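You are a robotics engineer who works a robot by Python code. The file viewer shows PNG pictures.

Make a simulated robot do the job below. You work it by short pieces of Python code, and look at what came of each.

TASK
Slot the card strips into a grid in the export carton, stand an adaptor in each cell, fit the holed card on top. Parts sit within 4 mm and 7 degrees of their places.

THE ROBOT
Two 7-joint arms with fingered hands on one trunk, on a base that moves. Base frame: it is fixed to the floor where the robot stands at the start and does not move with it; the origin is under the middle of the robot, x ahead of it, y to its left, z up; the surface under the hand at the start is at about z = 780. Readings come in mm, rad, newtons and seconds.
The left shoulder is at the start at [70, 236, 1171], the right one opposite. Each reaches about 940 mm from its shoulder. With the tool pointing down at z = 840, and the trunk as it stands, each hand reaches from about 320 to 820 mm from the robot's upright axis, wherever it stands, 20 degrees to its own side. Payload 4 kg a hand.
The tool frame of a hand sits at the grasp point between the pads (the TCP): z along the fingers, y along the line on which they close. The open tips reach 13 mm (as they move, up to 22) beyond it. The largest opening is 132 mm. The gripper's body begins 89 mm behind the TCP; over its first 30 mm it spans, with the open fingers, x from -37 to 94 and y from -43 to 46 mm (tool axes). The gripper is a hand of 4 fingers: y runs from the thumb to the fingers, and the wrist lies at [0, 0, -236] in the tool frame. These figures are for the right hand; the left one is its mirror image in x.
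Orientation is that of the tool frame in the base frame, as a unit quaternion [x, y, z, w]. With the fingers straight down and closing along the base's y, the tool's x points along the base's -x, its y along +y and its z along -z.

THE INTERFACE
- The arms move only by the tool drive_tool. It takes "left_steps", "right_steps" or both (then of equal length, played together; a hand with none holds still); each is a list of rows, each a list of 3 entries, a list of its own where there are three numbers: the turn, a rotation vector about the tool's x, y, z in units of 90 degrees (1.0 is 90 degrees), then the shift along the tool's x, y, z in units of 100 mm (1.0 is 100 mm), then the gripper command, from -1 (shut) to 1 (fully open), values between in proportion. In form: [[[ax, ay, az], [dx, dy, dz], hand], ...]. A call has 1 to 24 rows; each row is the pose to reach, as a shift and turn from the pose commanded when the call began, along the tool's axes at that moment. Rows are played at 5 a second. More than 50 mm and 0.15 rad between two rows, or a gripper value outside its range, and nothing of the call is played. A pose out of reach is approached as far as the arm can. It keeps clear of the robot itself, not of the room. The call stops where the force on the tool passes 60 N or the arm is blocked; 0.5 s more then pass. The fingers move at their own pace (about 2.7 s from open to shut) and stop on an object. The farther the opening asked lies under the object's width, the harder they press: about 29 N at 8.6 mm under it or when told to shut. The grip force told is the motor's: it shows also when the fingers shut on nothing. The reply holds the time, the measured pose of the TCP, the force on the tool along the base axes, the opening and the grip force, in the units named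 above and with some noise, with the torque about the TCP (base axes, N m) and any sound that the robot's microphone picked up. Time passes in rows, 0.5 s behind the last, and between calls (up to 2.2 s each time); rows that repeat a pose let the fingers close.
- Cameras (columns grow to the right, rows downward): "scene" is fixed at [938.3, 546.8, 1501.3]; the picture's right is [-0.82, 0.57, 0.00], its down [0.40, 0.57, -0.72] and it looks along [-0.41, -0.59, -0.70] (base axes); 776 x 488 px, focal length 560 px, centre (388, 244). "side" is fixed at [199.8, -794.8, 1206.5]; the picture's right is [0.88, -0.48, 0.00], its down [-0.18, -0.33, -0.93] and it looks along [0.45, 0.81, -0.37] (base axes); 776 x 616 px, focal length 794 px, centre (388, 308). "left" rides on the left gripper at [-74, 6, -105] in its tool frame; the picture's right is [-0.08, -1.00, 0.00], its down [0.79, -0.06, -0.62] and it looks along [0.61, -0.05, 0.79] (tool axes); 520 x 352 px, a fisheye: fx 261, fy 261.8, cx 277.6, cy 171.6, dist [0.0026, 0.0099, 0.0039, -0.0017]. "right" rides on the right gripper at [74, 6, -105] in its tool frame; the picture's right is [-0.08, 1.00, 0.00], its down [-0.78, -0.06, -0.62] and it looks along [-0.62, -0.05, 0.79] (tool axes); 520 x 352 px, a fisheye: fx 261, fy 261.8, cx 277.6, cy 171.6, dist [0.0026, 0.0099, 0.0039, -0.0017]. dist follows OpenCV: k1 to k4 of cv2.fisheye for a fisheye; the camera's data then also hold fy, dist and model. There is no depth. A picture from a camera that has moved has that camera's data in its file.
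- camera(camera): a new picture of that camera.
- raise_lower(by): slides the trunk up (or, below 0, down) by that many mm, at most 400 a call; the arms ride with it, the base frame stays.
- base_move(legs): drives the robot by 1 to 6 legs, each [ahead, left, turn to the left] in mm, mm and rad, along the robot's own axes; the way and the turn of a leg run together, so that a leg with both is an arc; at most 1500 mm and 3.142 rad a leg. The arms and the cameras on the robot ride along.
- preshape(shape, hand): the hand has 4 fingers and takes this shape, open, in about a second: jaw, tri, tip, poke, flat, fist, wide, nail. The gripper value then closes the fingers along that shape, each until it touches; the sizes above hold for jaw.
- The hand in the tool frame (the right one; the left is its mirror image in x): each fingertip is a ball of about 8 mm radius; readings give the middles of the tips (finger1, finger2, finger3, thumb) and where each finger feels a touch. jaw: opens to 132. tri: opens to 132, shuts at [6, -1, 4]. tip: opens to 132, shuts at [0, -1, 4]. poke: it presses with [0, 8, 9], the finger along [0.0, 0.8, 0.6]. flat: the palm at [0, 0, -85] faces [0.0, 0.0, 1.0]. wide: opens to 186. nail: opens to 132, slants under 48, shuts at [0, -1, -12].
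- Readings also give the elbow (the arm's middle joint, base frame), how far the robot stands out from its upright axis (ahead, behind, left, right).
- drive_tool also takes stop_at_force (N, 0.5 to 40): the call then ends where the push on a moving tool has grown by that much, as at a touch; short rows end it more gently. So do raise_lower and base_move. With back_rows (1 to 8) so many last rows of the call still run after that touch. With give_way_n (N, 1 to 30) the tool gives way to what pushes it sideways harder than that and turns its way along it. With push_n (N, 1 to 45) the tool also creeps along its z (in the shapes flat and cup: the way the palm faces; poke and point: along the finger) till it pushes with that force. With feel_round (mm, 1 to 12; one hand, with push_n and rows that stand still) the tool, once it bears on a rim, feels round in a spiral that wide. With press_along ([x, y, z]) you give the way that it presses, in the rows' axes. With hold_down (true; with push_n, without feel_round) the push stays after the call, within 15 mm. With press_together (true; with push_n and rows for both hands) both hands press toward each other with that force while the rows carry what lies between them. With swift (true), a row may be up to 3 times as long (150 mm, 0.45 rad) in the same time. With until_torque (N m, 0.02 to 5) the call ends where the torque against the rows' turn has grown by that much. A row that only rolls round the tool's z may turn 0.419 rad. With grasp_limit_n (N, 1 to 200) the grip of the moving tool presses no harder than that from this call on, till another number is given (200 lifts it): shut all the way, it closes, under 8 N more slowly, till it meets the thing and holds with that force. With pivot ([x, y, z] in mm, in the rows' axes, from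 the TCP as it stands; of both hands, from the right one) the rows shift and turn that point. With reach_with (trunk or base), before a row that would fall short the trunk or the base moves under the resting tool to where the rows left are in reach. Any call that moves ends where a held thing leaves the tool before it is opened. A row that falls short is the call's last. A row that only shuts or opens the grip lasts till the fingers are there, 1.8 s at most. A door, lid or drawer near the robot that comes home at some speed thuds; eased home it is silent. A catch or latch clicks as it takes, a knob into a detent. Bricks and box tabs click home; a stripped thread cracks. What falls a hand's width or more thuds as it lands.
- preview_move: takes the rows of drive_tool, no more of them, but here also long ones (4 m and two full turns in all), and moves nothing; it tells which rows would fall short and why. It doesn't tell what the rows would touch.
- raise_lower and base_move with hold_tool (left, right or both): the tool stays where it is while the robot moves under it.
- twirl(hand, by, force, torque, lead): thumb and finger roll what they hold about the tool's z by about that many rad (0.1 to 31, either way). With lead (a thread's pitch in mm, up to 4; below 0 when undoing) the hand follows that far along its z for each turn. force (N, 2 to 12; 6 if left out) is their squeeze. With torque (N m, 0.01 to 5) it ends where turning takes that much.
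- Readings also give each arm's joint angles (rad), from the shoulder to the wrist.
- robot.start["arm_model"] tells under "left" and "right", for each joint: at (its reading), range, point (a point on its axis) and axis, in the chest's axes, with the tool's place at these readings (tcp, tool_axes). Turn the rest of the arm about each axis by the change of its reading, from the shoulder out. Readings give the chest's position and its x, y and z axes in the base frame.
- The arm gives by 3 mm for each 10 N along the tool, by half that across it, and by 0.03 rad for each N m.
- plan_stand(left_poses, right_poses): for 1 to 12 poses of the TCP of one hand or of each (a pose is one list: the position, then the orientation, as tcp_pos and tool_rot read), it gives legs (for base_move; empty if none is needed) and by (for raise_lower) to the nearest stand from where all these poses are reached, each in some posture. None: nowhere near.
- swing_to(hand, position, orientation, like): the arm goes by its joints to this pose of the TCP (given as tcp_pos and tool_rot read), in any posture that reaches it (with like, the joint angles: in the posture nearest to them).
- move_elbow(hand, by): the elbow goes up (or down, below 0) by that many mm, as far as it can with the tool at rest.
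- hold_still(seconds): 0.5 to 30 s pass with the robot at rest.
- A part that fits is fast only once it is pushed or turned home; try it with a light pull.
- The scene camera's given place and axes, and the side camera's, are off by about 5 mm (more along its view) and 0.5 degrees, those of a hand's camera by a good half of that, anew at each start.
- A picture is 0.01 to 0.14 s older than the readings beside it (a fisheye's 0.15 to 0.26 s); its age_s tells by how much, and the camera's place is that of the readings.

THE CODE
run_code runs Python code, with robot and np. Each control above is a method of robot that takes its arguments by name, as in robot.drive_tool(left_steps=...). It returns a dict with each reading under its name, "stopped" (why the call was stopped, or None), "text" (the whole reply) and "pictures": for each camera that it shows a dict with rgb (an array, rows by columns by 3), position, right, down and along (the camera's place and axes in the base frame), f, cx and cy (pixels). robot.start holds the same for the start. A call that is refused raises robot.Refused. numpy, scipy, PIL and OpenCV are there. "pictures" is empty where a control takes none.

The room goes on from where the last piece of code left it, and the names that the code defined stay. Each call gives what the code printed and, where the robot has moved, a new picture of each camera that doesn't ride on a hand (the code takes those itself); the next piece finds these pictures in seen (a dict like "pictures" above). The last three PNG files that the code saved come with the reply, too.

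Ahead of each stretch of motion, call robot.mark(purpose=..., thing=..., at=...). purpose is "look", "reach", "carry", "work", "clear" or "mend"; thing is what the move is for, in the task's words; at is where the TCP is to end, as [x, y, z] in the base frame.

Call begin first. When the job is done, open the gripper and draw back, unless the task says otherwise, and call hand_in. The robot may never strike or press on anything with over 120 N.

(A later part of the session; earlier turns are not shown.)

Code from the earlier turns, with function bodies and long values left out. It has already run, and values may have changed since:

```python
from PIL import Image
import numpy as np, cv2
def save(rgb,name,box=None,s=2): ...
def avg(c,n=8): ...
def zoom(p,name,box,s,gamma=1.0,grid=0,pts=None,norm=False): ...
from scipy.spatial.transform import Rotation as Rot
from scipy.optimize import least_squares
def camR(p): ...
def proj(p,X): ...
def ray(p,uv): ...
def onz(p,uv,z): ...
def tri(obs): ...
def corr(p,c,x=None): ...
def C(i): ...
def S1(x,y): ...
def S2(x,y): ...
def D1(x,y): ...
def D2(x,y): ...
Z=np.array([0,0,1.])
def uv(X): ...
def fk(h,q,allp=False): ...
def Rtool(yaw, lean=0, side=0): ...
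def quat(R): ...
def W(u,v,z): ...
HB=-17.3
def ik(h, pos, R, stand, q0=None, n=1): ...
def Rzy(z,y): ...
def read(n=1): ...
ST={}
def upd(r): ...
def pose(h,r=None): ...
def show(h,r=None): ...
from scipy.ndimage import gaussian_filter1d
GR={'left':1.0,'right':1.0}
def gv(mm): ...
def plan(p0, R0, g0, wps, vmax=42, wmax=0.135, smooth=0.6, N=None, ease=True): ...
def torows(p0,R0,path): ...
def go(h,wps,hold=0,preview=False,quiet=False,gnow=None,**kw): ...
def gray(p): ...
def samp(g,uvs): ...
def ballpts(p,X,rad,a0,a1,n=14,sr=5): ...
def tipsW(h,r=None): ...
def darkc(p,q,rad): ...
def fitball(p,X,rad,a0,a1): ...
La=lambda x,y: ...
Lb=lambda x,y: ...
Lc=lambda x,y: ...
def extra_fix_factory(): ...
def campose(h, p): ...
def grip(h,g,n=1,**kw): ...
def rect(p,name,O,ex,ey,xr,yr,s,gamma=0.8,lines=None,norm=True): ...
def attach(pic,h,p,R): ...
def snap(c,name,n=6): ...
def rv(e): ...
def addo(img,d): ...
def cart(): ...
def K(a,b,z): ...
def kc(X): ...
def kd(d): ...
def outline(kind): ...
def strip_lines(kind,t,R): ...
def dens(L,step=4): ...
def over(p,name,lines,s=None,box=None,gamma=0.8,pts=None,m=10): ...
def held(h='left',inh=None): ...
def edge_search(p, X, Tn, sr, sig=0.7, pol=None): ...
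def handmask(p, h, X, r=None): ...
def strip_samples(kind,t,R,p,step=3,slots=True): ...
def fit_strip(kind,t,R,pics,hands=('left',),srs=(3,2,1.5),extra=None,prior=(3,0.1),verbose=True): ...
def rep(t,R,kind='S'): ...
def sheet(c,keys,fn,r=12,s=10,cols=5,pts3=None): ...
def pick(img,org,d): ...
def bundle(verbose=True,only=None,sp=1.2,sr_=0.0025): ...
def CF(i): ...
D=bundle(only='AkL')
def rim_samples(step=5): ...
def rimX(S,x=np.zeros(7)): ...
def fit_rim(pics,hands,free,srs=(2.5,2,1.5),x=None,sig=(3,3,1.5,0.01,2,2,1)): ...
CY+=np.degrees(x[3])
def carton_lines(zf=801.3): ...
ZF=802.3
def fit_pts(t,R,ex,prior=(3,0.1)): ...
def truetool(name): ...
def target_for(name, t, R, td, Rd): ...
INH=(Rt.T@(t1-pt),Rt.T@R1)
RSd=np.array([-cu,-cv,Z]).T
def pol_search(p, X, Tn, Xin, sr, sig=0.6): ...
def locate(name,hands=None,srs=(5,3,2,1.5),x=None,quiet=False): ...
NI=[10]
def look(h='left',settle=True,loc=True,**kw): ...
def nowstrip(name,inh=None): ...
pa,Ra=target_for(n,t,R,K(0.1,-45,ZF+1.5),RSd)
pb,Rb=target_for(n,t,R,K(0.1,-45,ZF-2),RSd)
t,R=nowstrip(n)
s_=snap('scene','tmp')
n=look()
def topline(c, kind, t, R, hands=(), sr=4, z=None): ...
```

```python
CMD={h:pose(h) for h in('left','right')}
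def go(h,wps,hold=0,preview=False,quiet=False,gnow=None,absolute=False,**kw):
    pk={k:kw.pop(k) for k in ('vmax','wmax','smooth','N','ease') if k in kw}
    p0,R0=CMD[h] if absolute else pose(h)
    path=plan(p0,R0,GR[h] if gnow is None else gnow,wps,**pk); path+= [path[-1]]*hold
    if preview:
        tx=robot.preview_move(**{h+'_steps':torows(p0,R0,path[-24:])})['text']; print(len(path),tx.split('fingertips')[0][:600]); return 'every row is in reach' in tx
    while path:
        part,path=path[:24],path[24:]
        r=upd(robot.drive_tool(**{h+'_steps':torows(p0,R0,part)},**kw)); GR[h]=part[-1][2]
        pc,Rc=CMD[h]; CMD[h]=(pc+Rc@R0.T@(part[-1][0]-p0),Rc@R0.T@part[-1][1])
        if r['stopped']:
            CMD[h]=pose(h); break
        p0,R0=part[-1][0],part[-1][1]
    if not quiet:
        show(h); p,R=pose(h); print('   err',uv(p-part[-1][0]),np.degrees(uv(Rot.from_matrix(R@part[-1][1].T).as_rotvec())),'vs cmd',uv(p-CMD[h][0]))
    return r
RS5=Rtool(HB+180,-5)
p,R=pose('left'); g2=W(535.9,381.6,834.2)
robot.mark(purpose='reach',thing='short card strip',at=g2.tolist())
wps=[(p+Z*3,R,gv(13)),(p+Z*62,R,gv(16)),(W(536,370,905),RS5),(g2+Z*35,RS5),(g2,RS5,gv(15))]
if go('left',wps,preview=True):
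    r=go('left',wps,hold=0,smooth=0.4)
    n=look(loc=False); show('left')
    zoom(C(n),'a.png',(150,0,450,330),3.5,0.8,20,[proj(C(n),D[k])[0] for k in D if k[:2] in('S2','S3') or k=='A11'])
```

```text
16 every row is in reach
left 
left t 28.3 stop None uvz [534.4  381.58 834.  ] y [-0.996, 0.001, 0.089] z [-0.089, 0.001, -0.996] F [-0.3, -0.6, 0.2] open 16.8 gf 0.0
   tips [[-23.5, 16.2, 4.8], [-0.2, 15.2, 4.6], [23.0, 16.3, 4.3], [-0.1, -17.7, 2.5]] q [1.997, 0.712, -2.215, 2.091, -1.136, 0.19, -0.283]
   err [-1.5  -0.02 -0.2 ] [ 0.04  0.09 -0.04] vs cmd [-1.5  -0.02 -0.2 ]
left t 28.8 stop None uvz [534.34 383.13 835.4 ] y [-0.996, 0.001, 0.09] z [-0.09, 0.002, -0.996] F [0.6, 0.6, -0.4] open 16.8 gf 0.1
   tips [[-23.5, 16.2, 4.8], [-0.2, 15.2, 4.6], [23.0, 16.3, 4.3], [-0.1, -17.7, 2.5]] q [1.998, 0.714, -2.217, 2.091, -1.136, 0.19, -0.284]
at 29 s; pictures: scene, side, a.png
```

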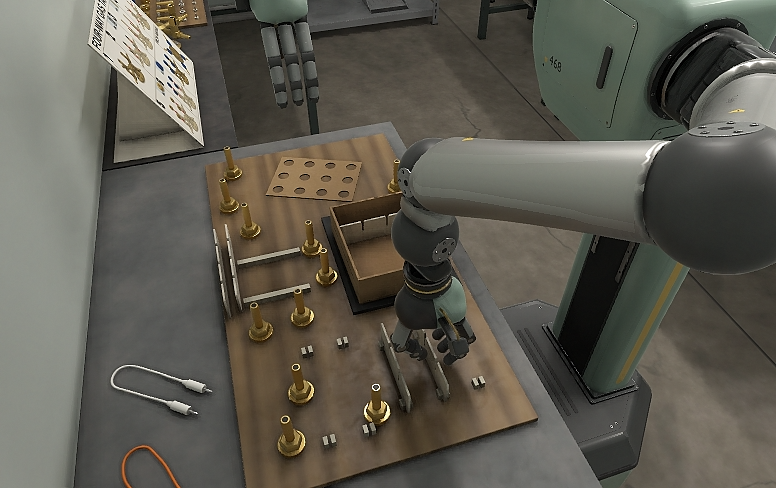

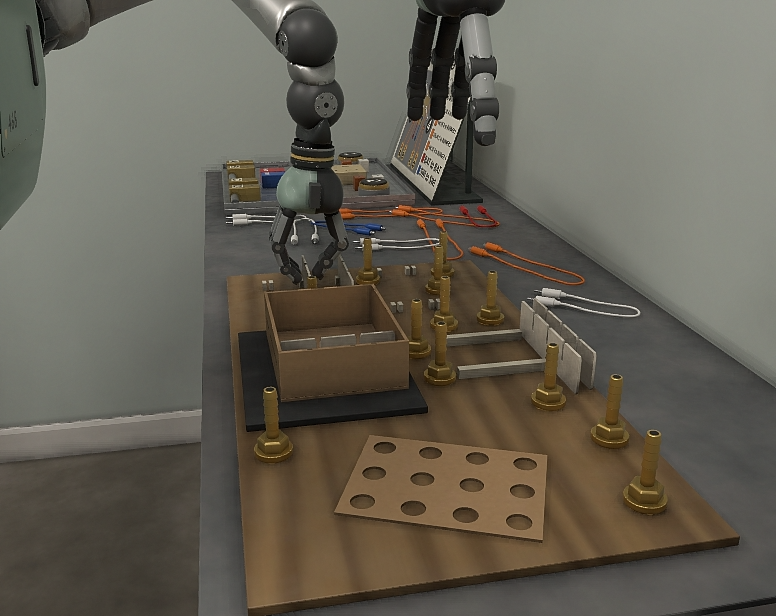

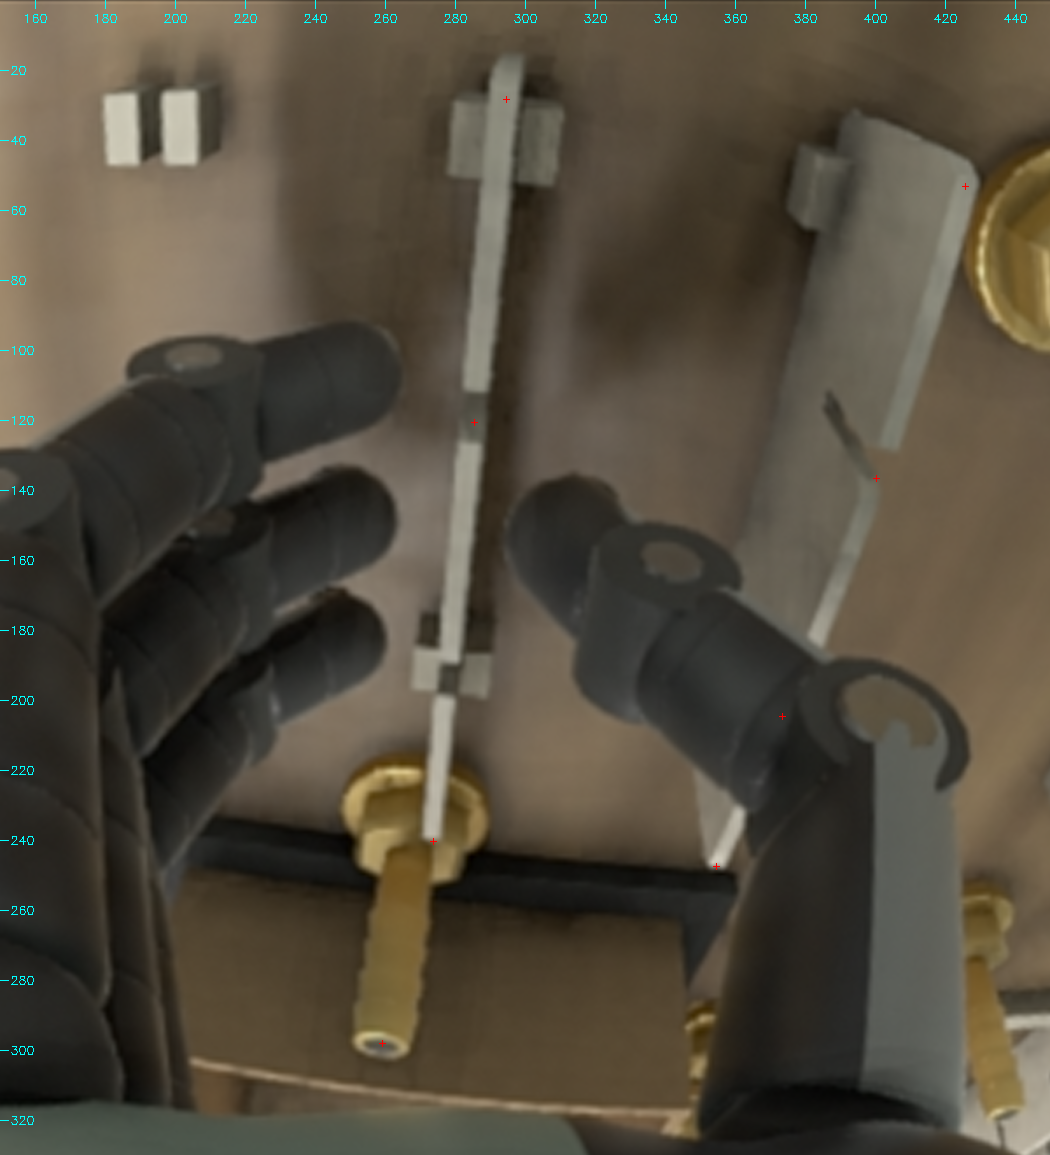

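```python
def closeon(h,pt,Rt,g=-1,lim=12,gmid=None):
    p0,R0=pose(h); gm=GR[h] if gmid is None else gmid
    path=[(pt,Rt,gm),(pt,Rt,g),(pt,Rt,g)]
    r=upd(robot.drive_tool(**{h+'_steps':torows(p0,R0,path)},grasp_limit_n=lim)); GR[h]=g
    pc,Rc=CMD[h]; CMD[h]=(pc+Rc@R0.T@(pt-p0),Rc@R0.T@Rt); show(h); return r
r=closeon('left',W(536.1,381.9,834.2),RS5,gmid=gv(11))
p,R=pose('left'); RP5=Rtool(HB+CY+270,-5)
if 0<r['left_opening']<3 and r['left_gripper_force']>8:
    robot.mark(purpose='carry',thing='short card strip',at=K(0,0,845).tolist())
    wps=[(p+Z*88,R),(K(-0.5,1,925),RP5),(K(-0.5,1,903),RP5)]
    r=go('left',wps,smooth=0.4)
    n=look(); t,R=nowstrip(n); rep(t,R)
    def stripviews(n,t,R,kind='S'):
        c=CF(n); a=zoom(c,None,(255,0,320,130),8,0.7,10); b=over(c,None,strip_lines(kind,t,R),box=(255,0,320,130),s=8,gamma=0.7); d=zoom(c,None,(250,130,300,260),8,0.7,10)
        Image.fromarray(np.hstack([a,b,d])).save('a.png')
    stripviews(n,t,R)
    over(CF(n),'b.png',carton_lines(ZF),box=(100,0,520,290))
```

```text
left t 31.1 stop None uvz [536.59 379.96 833.8 ] y [-0.996, 0.001, 0.09] z [-0.09, 0.002, -0.996] F [-0.7, 0.8, -0.5] open 0.1 gf 12.4
   tips [[-23.3, 6.6, 6.3], [-0.1, 5.7, 5.0], [22.9, 5.7, 5.1], [-0.1, -9.1, 3.3]] q [1.993, 0.703, -2.213, 2.082, -1.134, 0.192, -0.283]
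    left_touch [[-22.5, 0.4, 4.5], [0.1, 0.2, 4.9], [23.1, 0.0, 5.0], [-0.3, -3.0, 3.4]]
left t 35.4 stop None uvz [537.2  150.67 904.9 ] y [0.02, -0.996, 0.092] z [0.005, -0.092, -0.996] F [1.0, -0.1, 0.1] open 0.1 gf 11.6
   tips [[-23.3, 6.6, 6.3], [-0.1, 5.7, 5.0], [22.9, 5.7, 5.1], [-0.1, -10.4, 2.8]] q [1.916, 0.257, -1.813, 1.958, -1.21, 0.232, 1.731]
    left_touch [[-23.8, 1.0, 4.5], [-0.1, 1.1, 3.7], [22.9, -0.1, 3.9], [0.5, -2.3, 3.7]]
   err [-0.86  0.25  1.9 ] [-0.3  -0.18  0.18] vs cmd [-1.84 -0.44  1.79]
l15 offset [ 1.48 -0.31 -0.19] [-0.    0.08 -0.14] n [6, 78, 54, 40] med 0.1
plain edge [ -0.47   0.54 862.61] slotted edge [ -0.29   0.7  907.61] yaw -0.25 pitch -0.23 tilt 0.2
box (255, 0, 320, 130) s 8
box (100, 0, 520, 290) s 2.9761904761904763
at 36 s; pictures: scene, side, a.png, b.png
```

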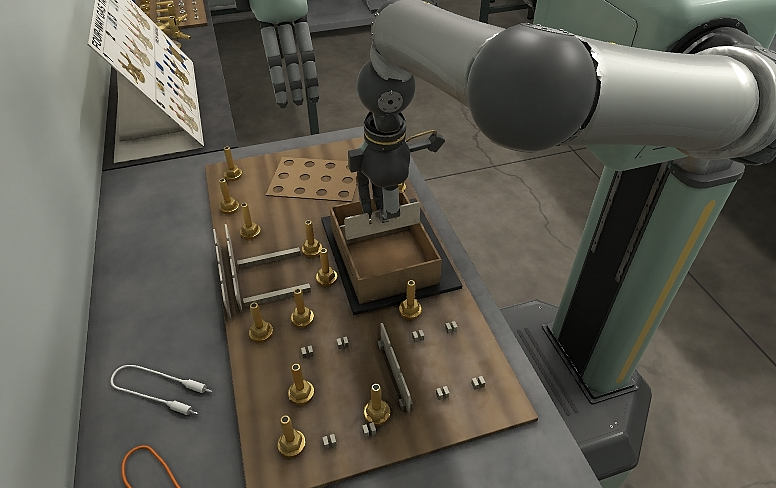

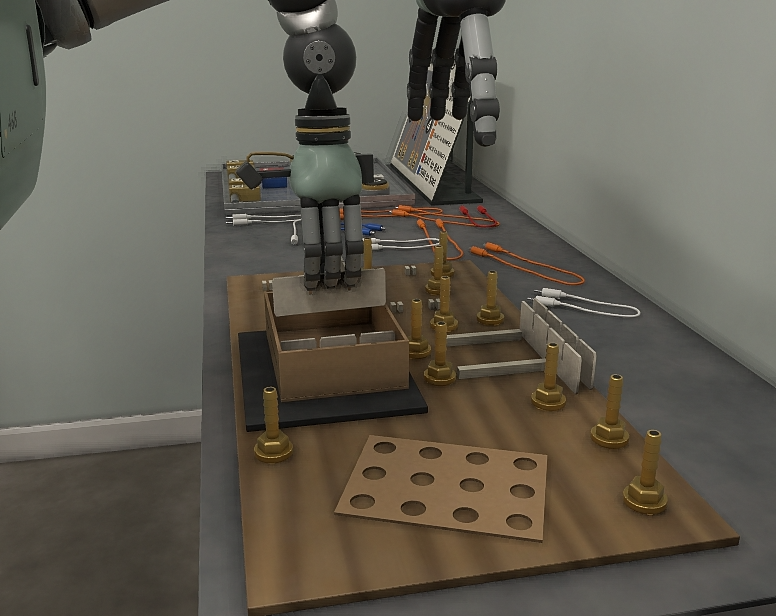

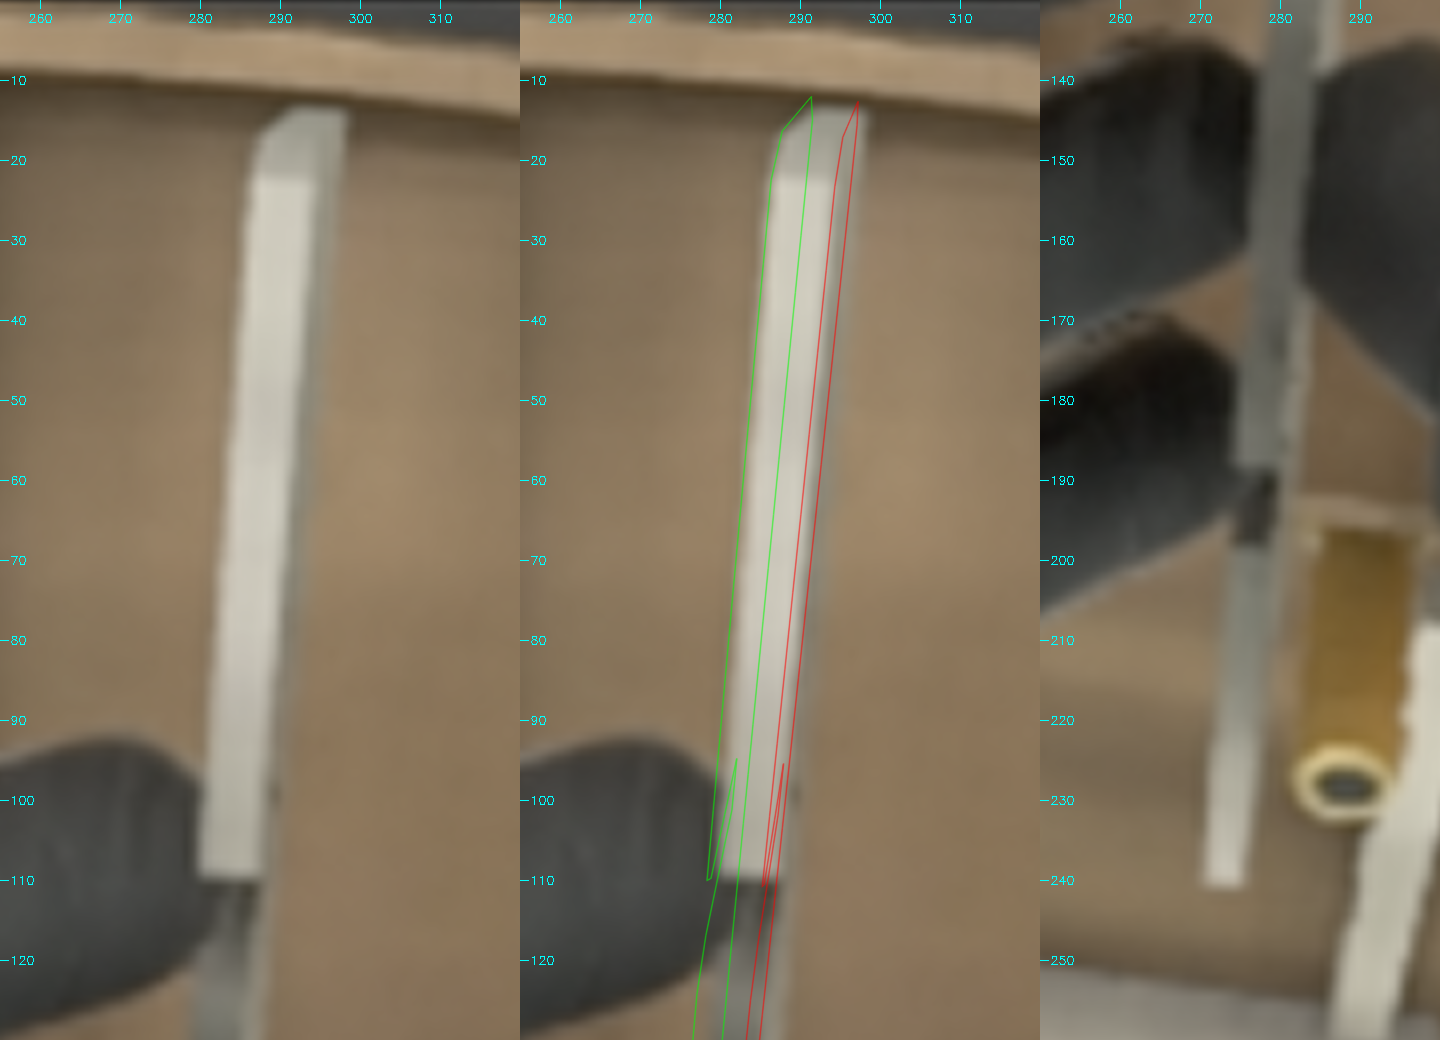

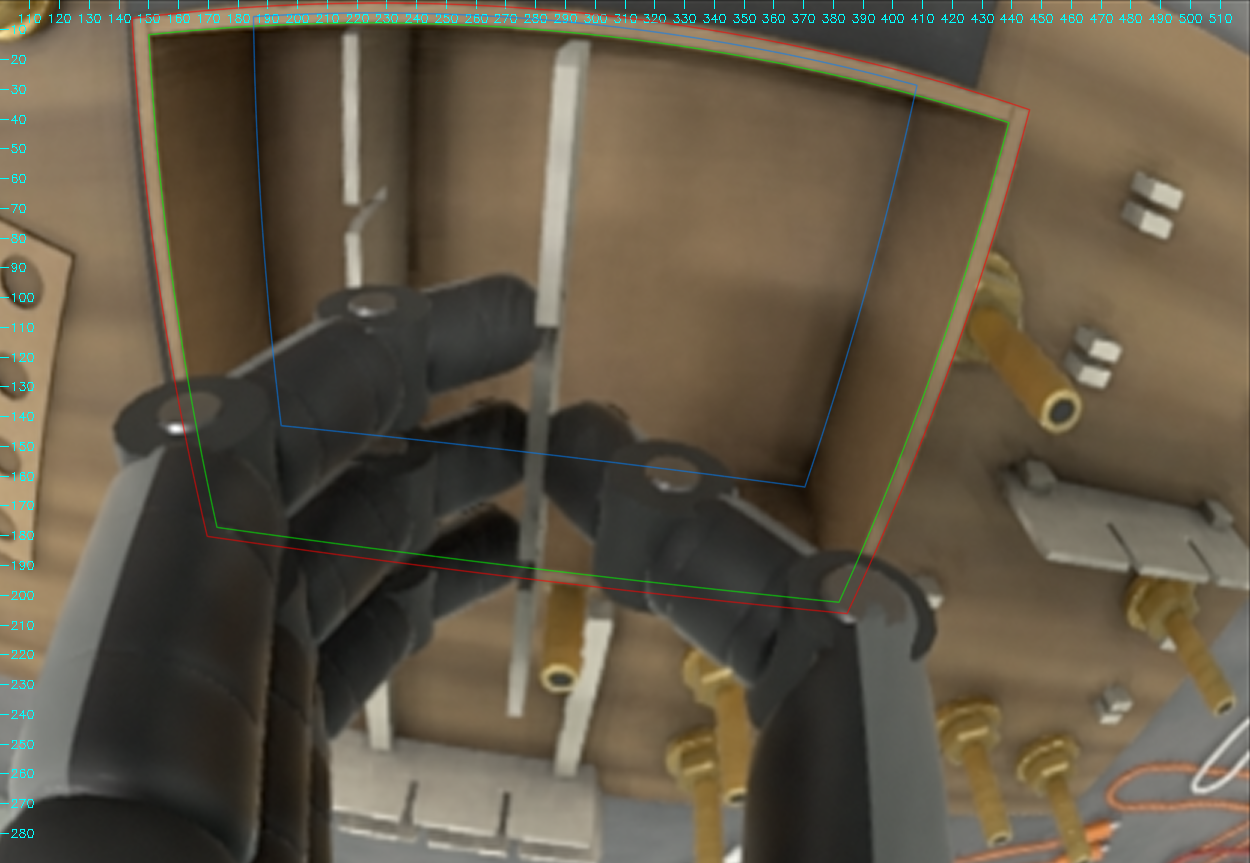

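```python
def refit(n,pk):
    global INH
    c=CF(n); Xs=[(63.5,0,45),(65.5,0,6),(26,0,45),(-19,0,45),(-26,0,45),(-63.5,0,45)]
    qs=[(255+x/8,y/8) for x,y in pk[:3]]+[(250+(x-1040)/8,130+y/8) for x,y in pk[3:]]
    t,R=fit_pts(*nowstrip(n),[(c,X,q,2) for X,q in zip(Xs,qs)],prior=(1.5,0.05)); rep(t,R)
    pt,Rt=truetool(n); INH=(Rt.T@(t-pt),Rt.T@R); print(INH[0]); return t,R
t,R=refit(n,[(284,177),(320,108),(230,878),(1256,467),(1252,546),(1223,886)])
ZF=803.0
def lower_in(n,t,R,b):
    pa,Ra=target_for(n,t,R,K(0,b,859),RSd); pb,Rb=target_for(n,t,R,K(0,b,ZF+2.5),RSd)
    r=go('left',[(pa,Ra),(pb,Rb)],vmax=6,smooth=0.2,stop_at_force=6)
    n=look(); print(ST['r']['left_mean force']); t,R=nowstrip(n); rep(t,R); topline(CF(n),'S',t,R)
    stripviews(n,t,R); over(CF(n),'b.png',carton_lines(ZF),box=(60,0,520,290)); return n,t,R
n,t,R=lower_in(n,t,R,0)
```

```text
res [ 0.2  0.1 -0.1  0.  -0.4 -0.4  0.3  0.6 -0.3  0.2  0.1 -0.4]
plain edge [  0.31   2.11 862.4 ] slotted edge [ -0.46   1.84 907.39] yaw 0.79 pitch 1.0 tilt -0.34
[ 0.28 -5.23 41.91]
left t 39.0 stop None uvz [538.83 148.45 846.9 ] y [0.005, -0.995, 0.097] z [-0.015, -0.097, -0.995] F [-0.8, -0.6, 0.1] open 0.0 gf 11.6
   tips [[-23.3, 6.6, 6.3], [-0.1, 5.7, 5.0], [22.9, 5.7, 5.1], [-0.1, -10.4, 2.8]] q [1.819, 0.23, -1.894, 1.913, -1.143, 0.143, 1.679]
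    left_touch [[-24.1, 0.3, 4.1], [0.2, 0.3, 4.0], [23.1, -0.2, 5.4], [0.0, -3.4, 3.9]]
   err [ 1.2  -0.36 -1.11] [ 0.06  0.08 -0.19] vs cmd [-0.83 -0.87  0.68]
l16 offset [ 0.78 -0.03 -0.02] [-0.02  0.08 -0.03] n [39, 86, 51, 45] med 0.1
[-0.47, 0.16, 0.6]
plain edge [  0.65  -0.   804.57] slotted edge [  0.72  -0.04 849.57] yaw -0.08 pitch -0.08 tilt -0.04
top edge ends [ 62.72   0.16 849.48] [-61.28   0.44 849.66] n 49 med 0.06
box (255, 0, 320, 130) s 8
box (60, 0, 520, 290) s 2.717391304347826
at 39 s; pictures: scene, side, a.png, b.png
```

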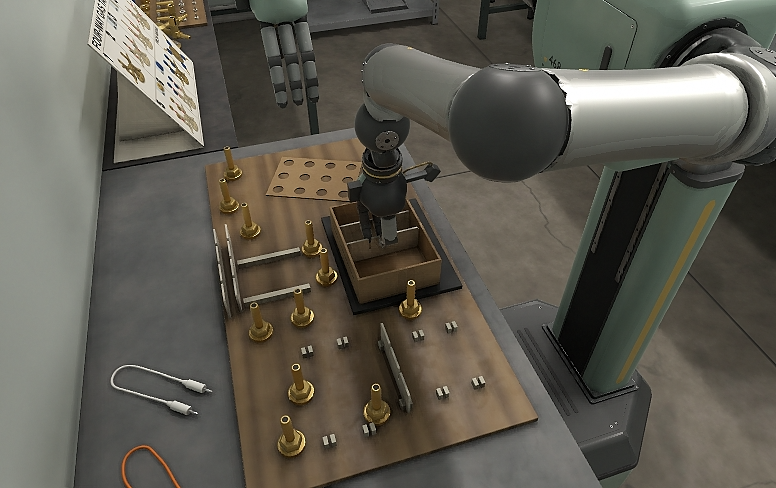

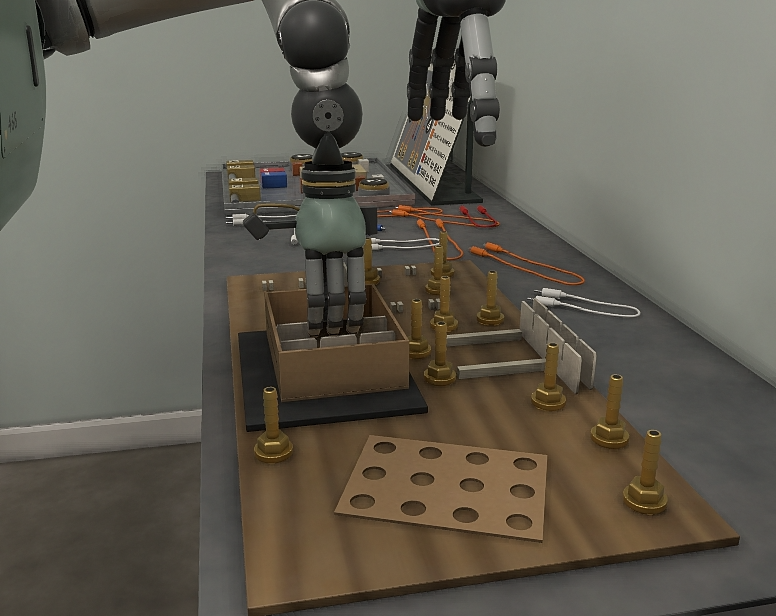

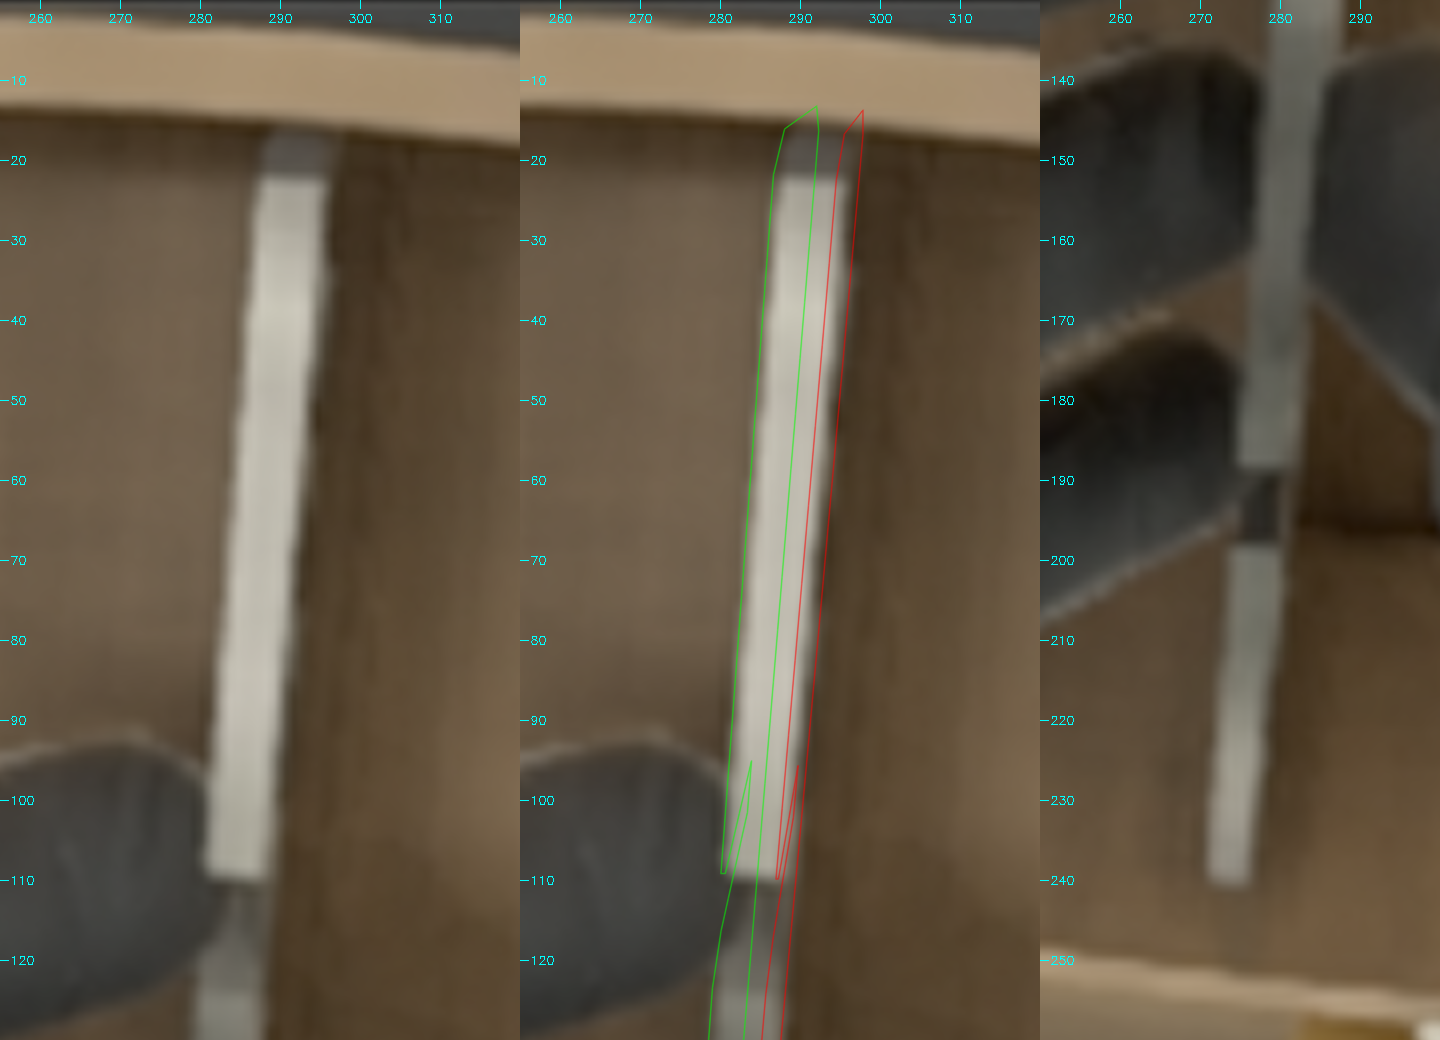

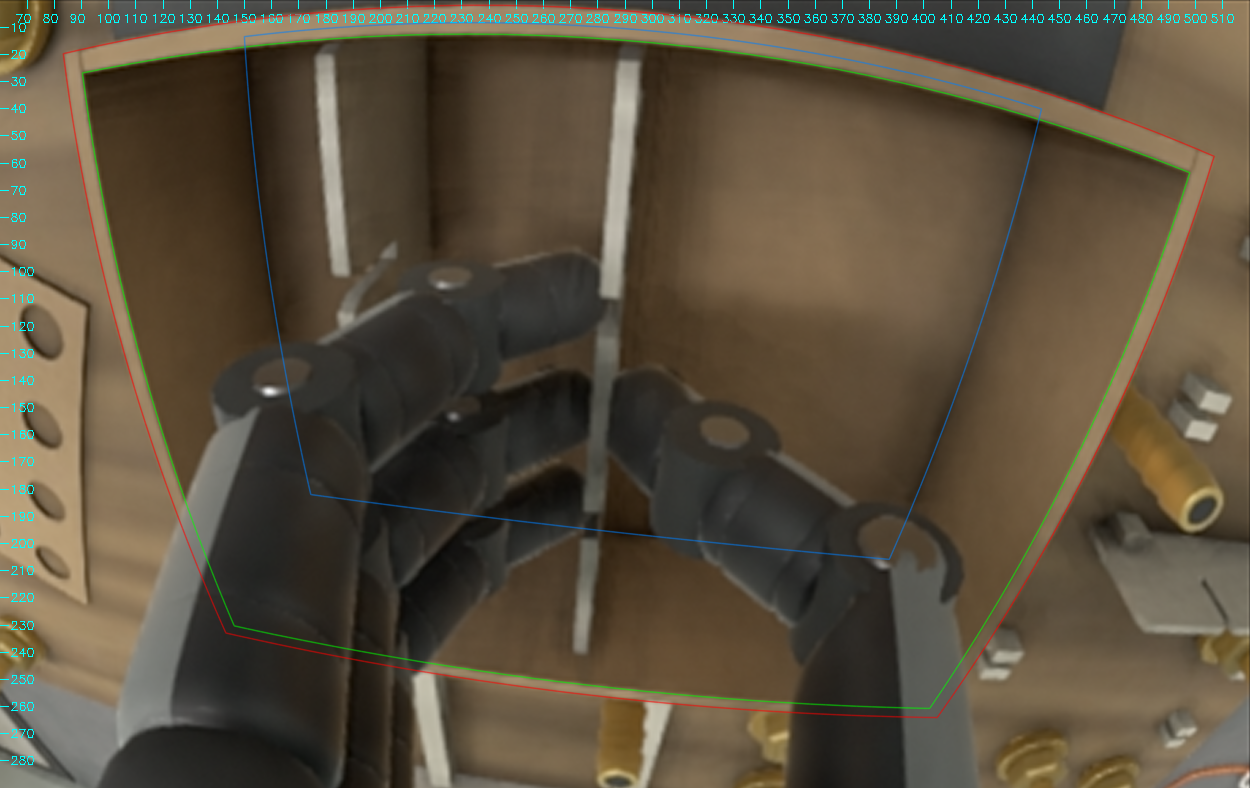

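```python
def setdown(n,t,R,b):
    pa,Ra=target_for(n,t,R,K(0.1,b,min(ZF+1.0,t[2])),RSd); pb,Rb=target_for(n,t,R,K(0.1,b,ZF-2),RSd)
    r=go('left',[(pa,Ra),(pb,Rb)],vmax=0.8,smooth=0.1,stop_at_force=2.5,ease=False)
    n=look(); print(ST['r']['left_mean force']); t,R=nowstrip(n); rep(t,R); topline(CF(n),'S',t,R)
    s_=snap('scene','tmp'); over(s_,'c.png',strip_lines('S',t,R),gamma=0.6)
    robot.mark(purpose='clear',thing='short card strip',at=(pose('left')[0]+Z*70).tolist())
    r=grip('left',gv(7.5),2); n=look(); topline(CF(n),'S',K(0,b,803.2),RSd)
    over(CF(n),'b.png',strip_lines('S',K(0.3,b,803.2),RSd),box=(160,0,340,250),gamma=0.6); return n
n=setdown(n,t,R,-0.2)
```

```text
left t 40.7 stop stopped in row 3 (left hand): the force on the tool changed by as much as was asked; the commanded pose now lies on the row's line, as far along as the tool got uvz [538.2  148.46 846.8 ] y [0.005, -0.995, 0.097] z [-0.015, -0.097, -0.995] F [0.2, 0.6, 0.9] open 0.0 gf 12.1
   tips [[-23.3, 6.6, 6.3], [-0.1, 5.7, 5.0], [22.9, 5.7, 5.1], [-0.1, -10.4, 2.8]] q [1.819, 0.23, -1.894, 1.915, -1.143, 0.14, 1.682]
    left_touch [[-24.3, -0.2, 3.4], [-0.5, 0.5, 3.6], [23.2, 0.0, 4.1], [0.2, -3.1, 4.3]]
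   err [-0.24  0.23  3.47] [ 0.04  0.08 -0.08] vs cmd [0. 0. 0.]
l17 offset [ 0.81 -0.11 -0.14] [-0.03  0.06 -0.04] n [39, 86, 52, 45] med 0.19
[-0.05, -0.13, 0.63]
plain edge [ -0.12  -0.05 804.27] slotted edge [ -0.07  -0.08 849.27] yaw -0.09 pitch -0.06 tilt -0.03
top edge ends [ 61.93   0.33 849.2 ] [-62.07   0.2  849.34] n 49 med 0.06
box (335, 216, 429, 272) s 12
left t 42.6 stop None uvz [538.2  148.46 846.6 ] y [0.005, -0.995, 0.097] z [-0.015, -0.097, -0.995] F [0.4, 0.0, -1.5] open 7.4 gf 0.1
   tips [[-23.1, 11.2, 5.2], [0.0, 10.9, 4.2], [23.4, 11.0, 4.7], [0.3, -14.3, 4.6]] q [1.817, 0.23, -1.894, 1.915, -1.143, 0.141, 1.681]
l18 offset [ 0.92 -0.14 -0.11] [-0.02  0.11 -0.04] n [42, 86, 51, 39] med 0.19
top edge ends [ 62.     0.19 848.2 ] [-62.   -0.3 848.2] n 51 med 0.04
box (160, 0, 340, 250) s 4.4
at 43 s; pictures: scene, side, c.png, b.png
```

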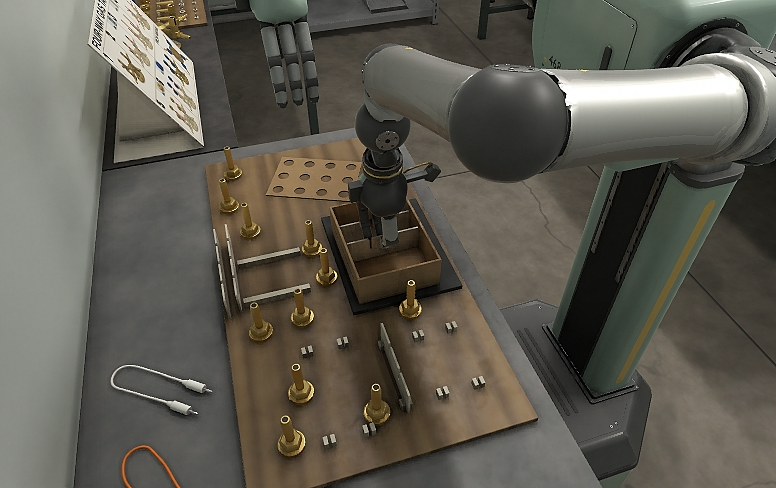

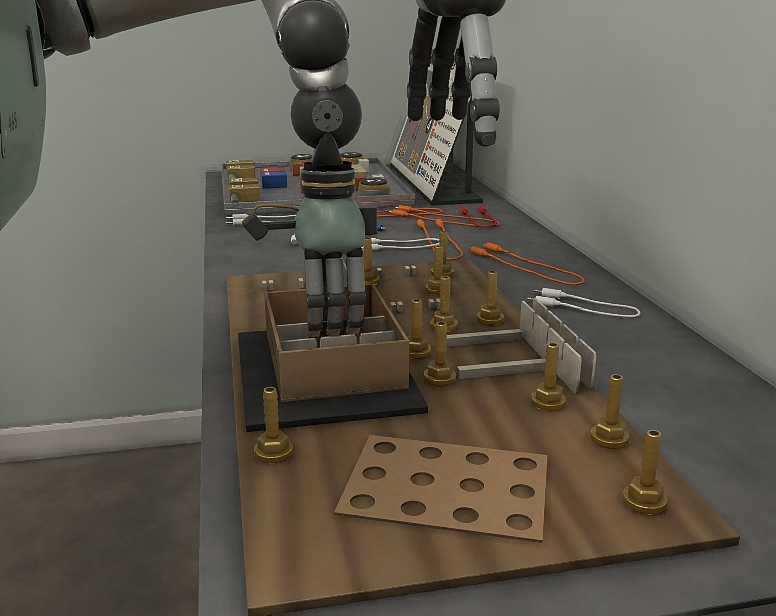

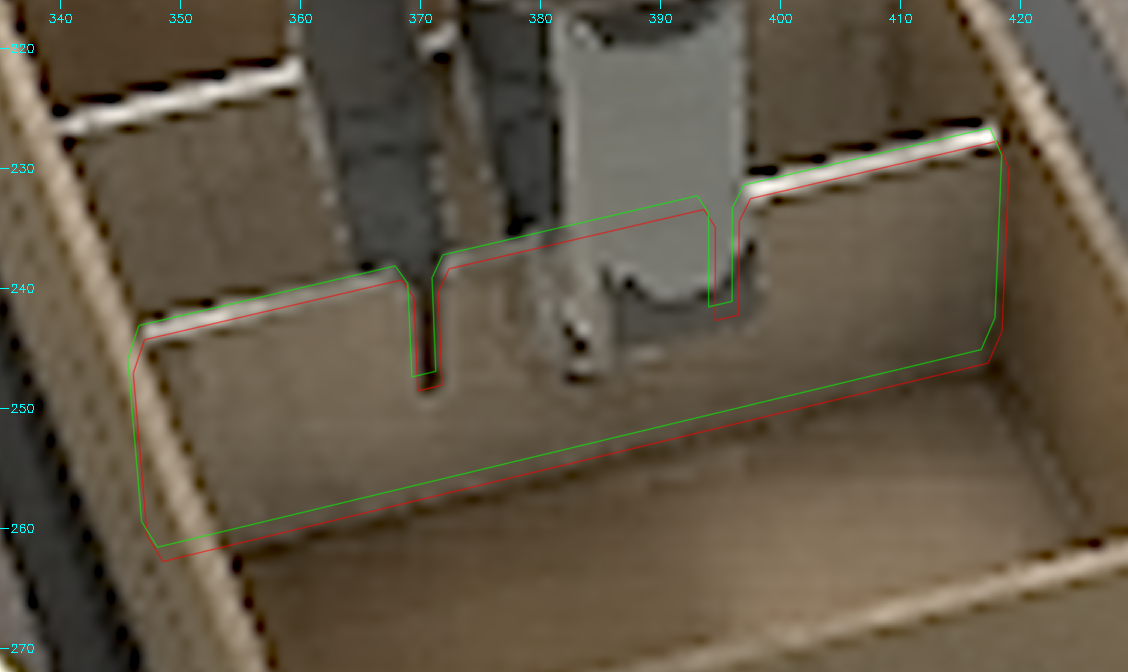

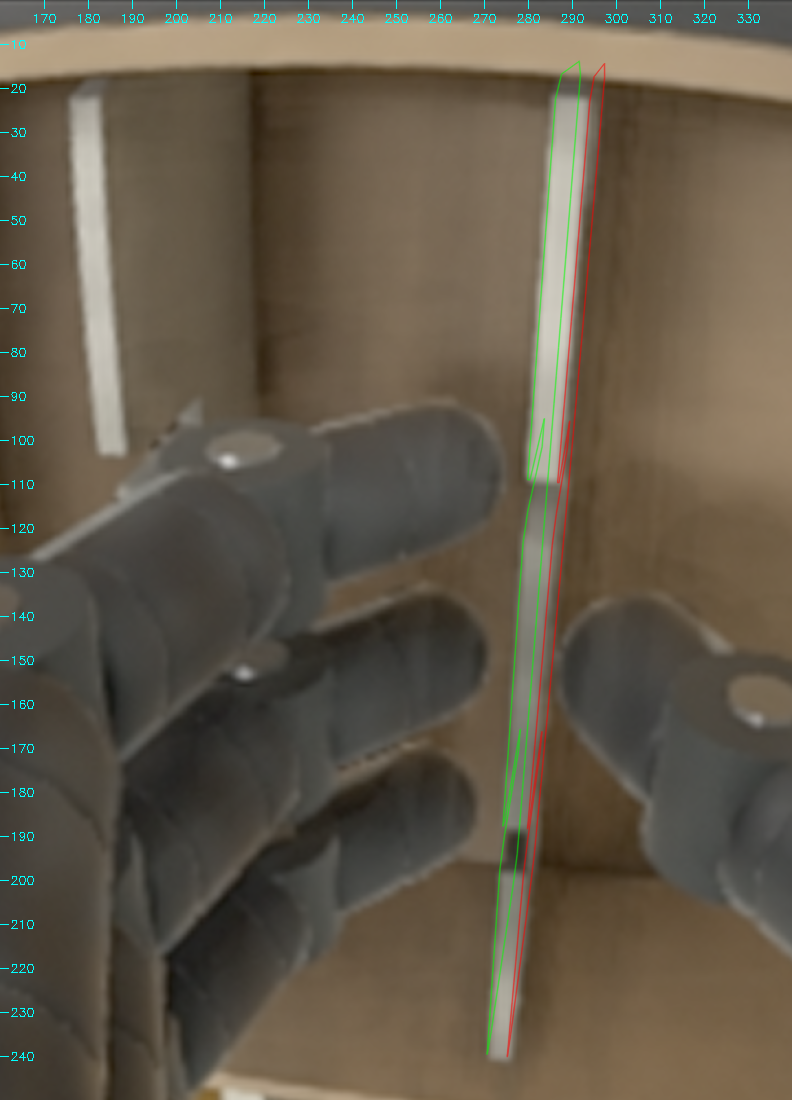

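```python
p,R=pose('left'); g3=W(591.6,381.0,834.0)
robot.mark(purpose='reach',thing='short card strip',at=g3.tolist())
wps=[(p+Z*3,R,gv(12)),(p+Z*60,R,gv(14)),(W(590,372,905),RS5),(g3+Z*35,RS5),(g3,RS5,gv(15))]
if go('left',wps,preview=True):
    r=go('left',wps,hold=0,smooth=0.4)
    n=look(loc=False); show('left')
    zoom(C(n),'a.png',(150,0,450,330),3.5,0.8,20,[proj(C(n),D[k])[0] for k in D if k[:2] in('S3',) or k=='A11'])
```

```text
16 every row is in reach
left 
left t 46.9 stop None uvz [588.85 381.99 834.3 ] y [-0.996, -0.005, 0.086] z [-0.086, -0.002, -0.996] F [0.5, 0.1, 0.1] open 13.8 gf 0.2
   tips [[-23.6, 14.1, 5.1], [-0.2, 14.5, 5.0], [22.8, 14.4, 4.3], [-0.4, -17.0, 3.7]] q [1.965, 0.639, -2.208, 1.881, -1.138, 0.26, -0.393]
   err [-2.75  0.99  0.3 ] [-0.08 -0.09  0.29] vs cmd [-2.75  0.99  0.1 ]
left t 47.4 stop None uvz [588.91 382.11 834.3 ] y [-0.996, -0.005, 0.086] z [-0.086, -0.002, -0.996] F [-0.6, 0.1, -0.4] open 13.8 gf 0.1
   tips [[-23.6, 14.1, 5.1], [-0.2, 14.5, 5.0], [22.8, 14.4, 4.3], [-0.4, -17.0, 3.7]] q [1.965, 0.639, -2.208, 1.883, -1.136, 0.26, -0.393]
at 47 s; pictures: scene, side, a.png
```

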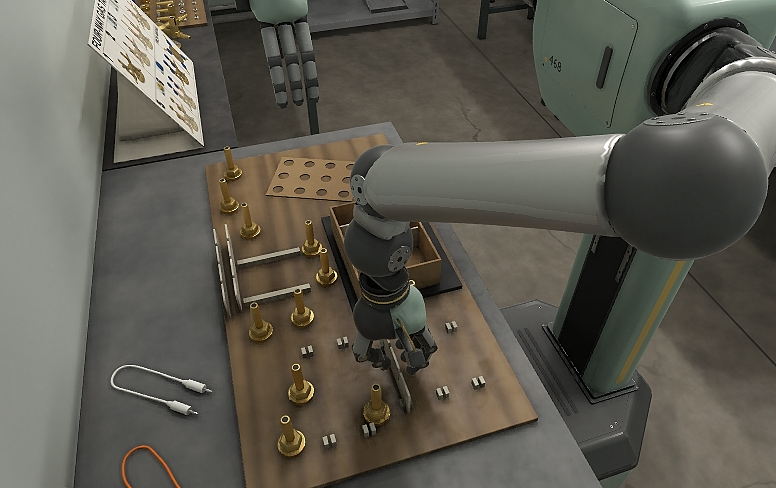

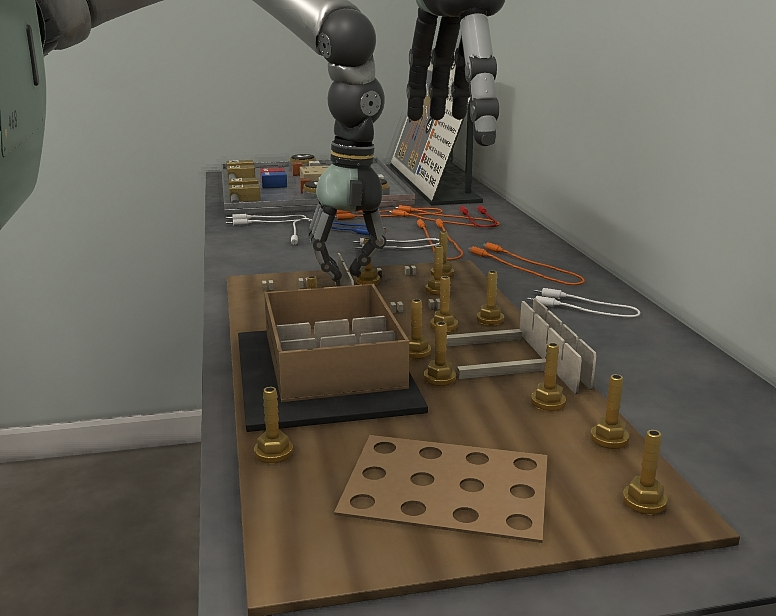

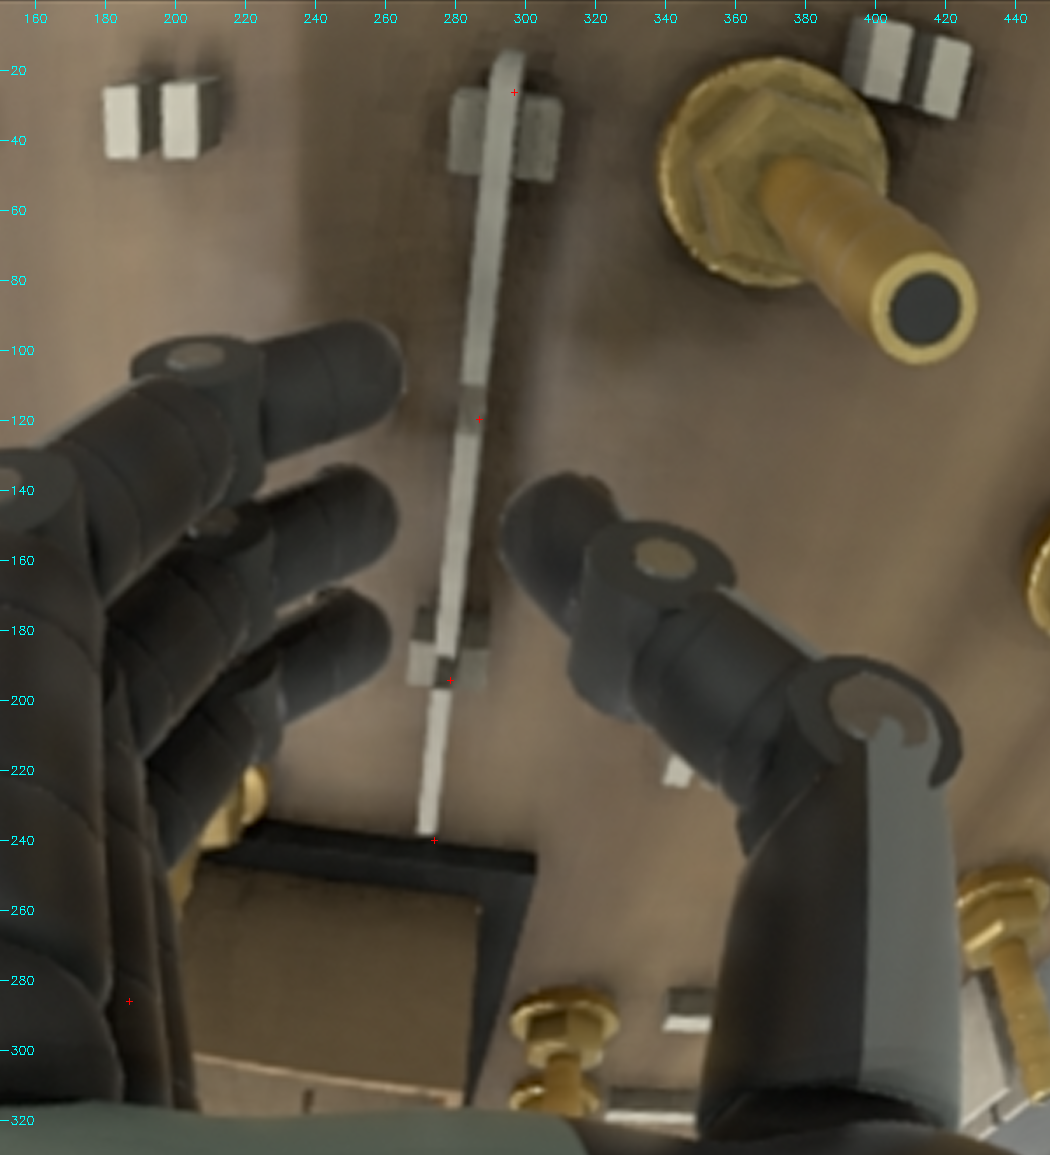

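```python
r=grip('left',-1,1,grasp_limit_n=12)
if r['left_gripper_force']<9: r=grip('left',-1,1)
p,R=pose('left')
if r['left_opening']<3 and r['left_gripper_force']>8:
    robot.mark(purpose='carry',thing='short card strip',at=K(0,45,845).tolist())
    wps=[(p+Z*90,R),(K(0,45,925),RP5),(K(0,45,903),RP5)]
    r=go('left',wps,smooth=0.4)
    n=look(); t,R=nowstrip(n); rep(t,R)
    stripviews(n,t,R)
    over(CF(n),'b.png',carton_lines(ZF),box=(60,0,520,290))
```

```text
left t 49.2 stop None uvz [588.71 381.74 834.4 ] y [-0.996, -0.005, 0.086] z [-0.086, -0.002, -0.996] F [-0.3, 0.8, 0.0] open 0.0 gf 12.4
   tips [[-23.4, 6.6, 4.8], [-0.3, 6.3, 6.0], [23.8, 6.7, 6.0], [0.2, -8.6, 3.2]] q [1.965, 0.639, -2.208, 1.883, -1.136, 0.26, -0.391]
    left_touch [[-23.7, 0.8, 4.2], [0.2, 0.1, 4.4], [22.6, 2.1, 4.7], [-0.5, -1.6, 3.7]]
left t 53.4 stop None uvz [539.85 194.96 903.8 ] y [0.021, -0.996, 0.081] z [-0.001, -0.081, -0.997] F [-0.5, 0.6, 0.0] open 0.0 gf 12.5
   tips [[-23.1, 8.5, 5.6], [-0.3, 6.3, 6.0], [23.1, 5.5, 6.1], [0.2, -8.6, 3.2]] q [1.955, 0.361, -1.869, 2.028, -1.187, 0.244, 1.682]
    left_touch [[-23.3, 2.3, 3.7], [-0.1, 1.6, 4.2], [22.8, -0.3, 4.6], [0.3, -2.1, 4.0]]
   err [2.07 0.54 0.8 ] [0.34 0.16 0.16] vs cmd [0.01 1.11 1.17]
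l20 offset [ 1.05 -1.14 -0.87] [-0.05  0.18 -0.06] n [3, 64, 45, 64] med 0.1
plain edge [  2.72  46.02 860.61] slotted edge [  2.26  45.29 905.6 ] yaw 0.61 pitch 0.59 tilt -0.94
box (255, 0, 320, 130) s 8
box (60, 0, 520, 290) s 2.717391304347826
at 54 s; pictures: scene, side, a.png, b.png
```

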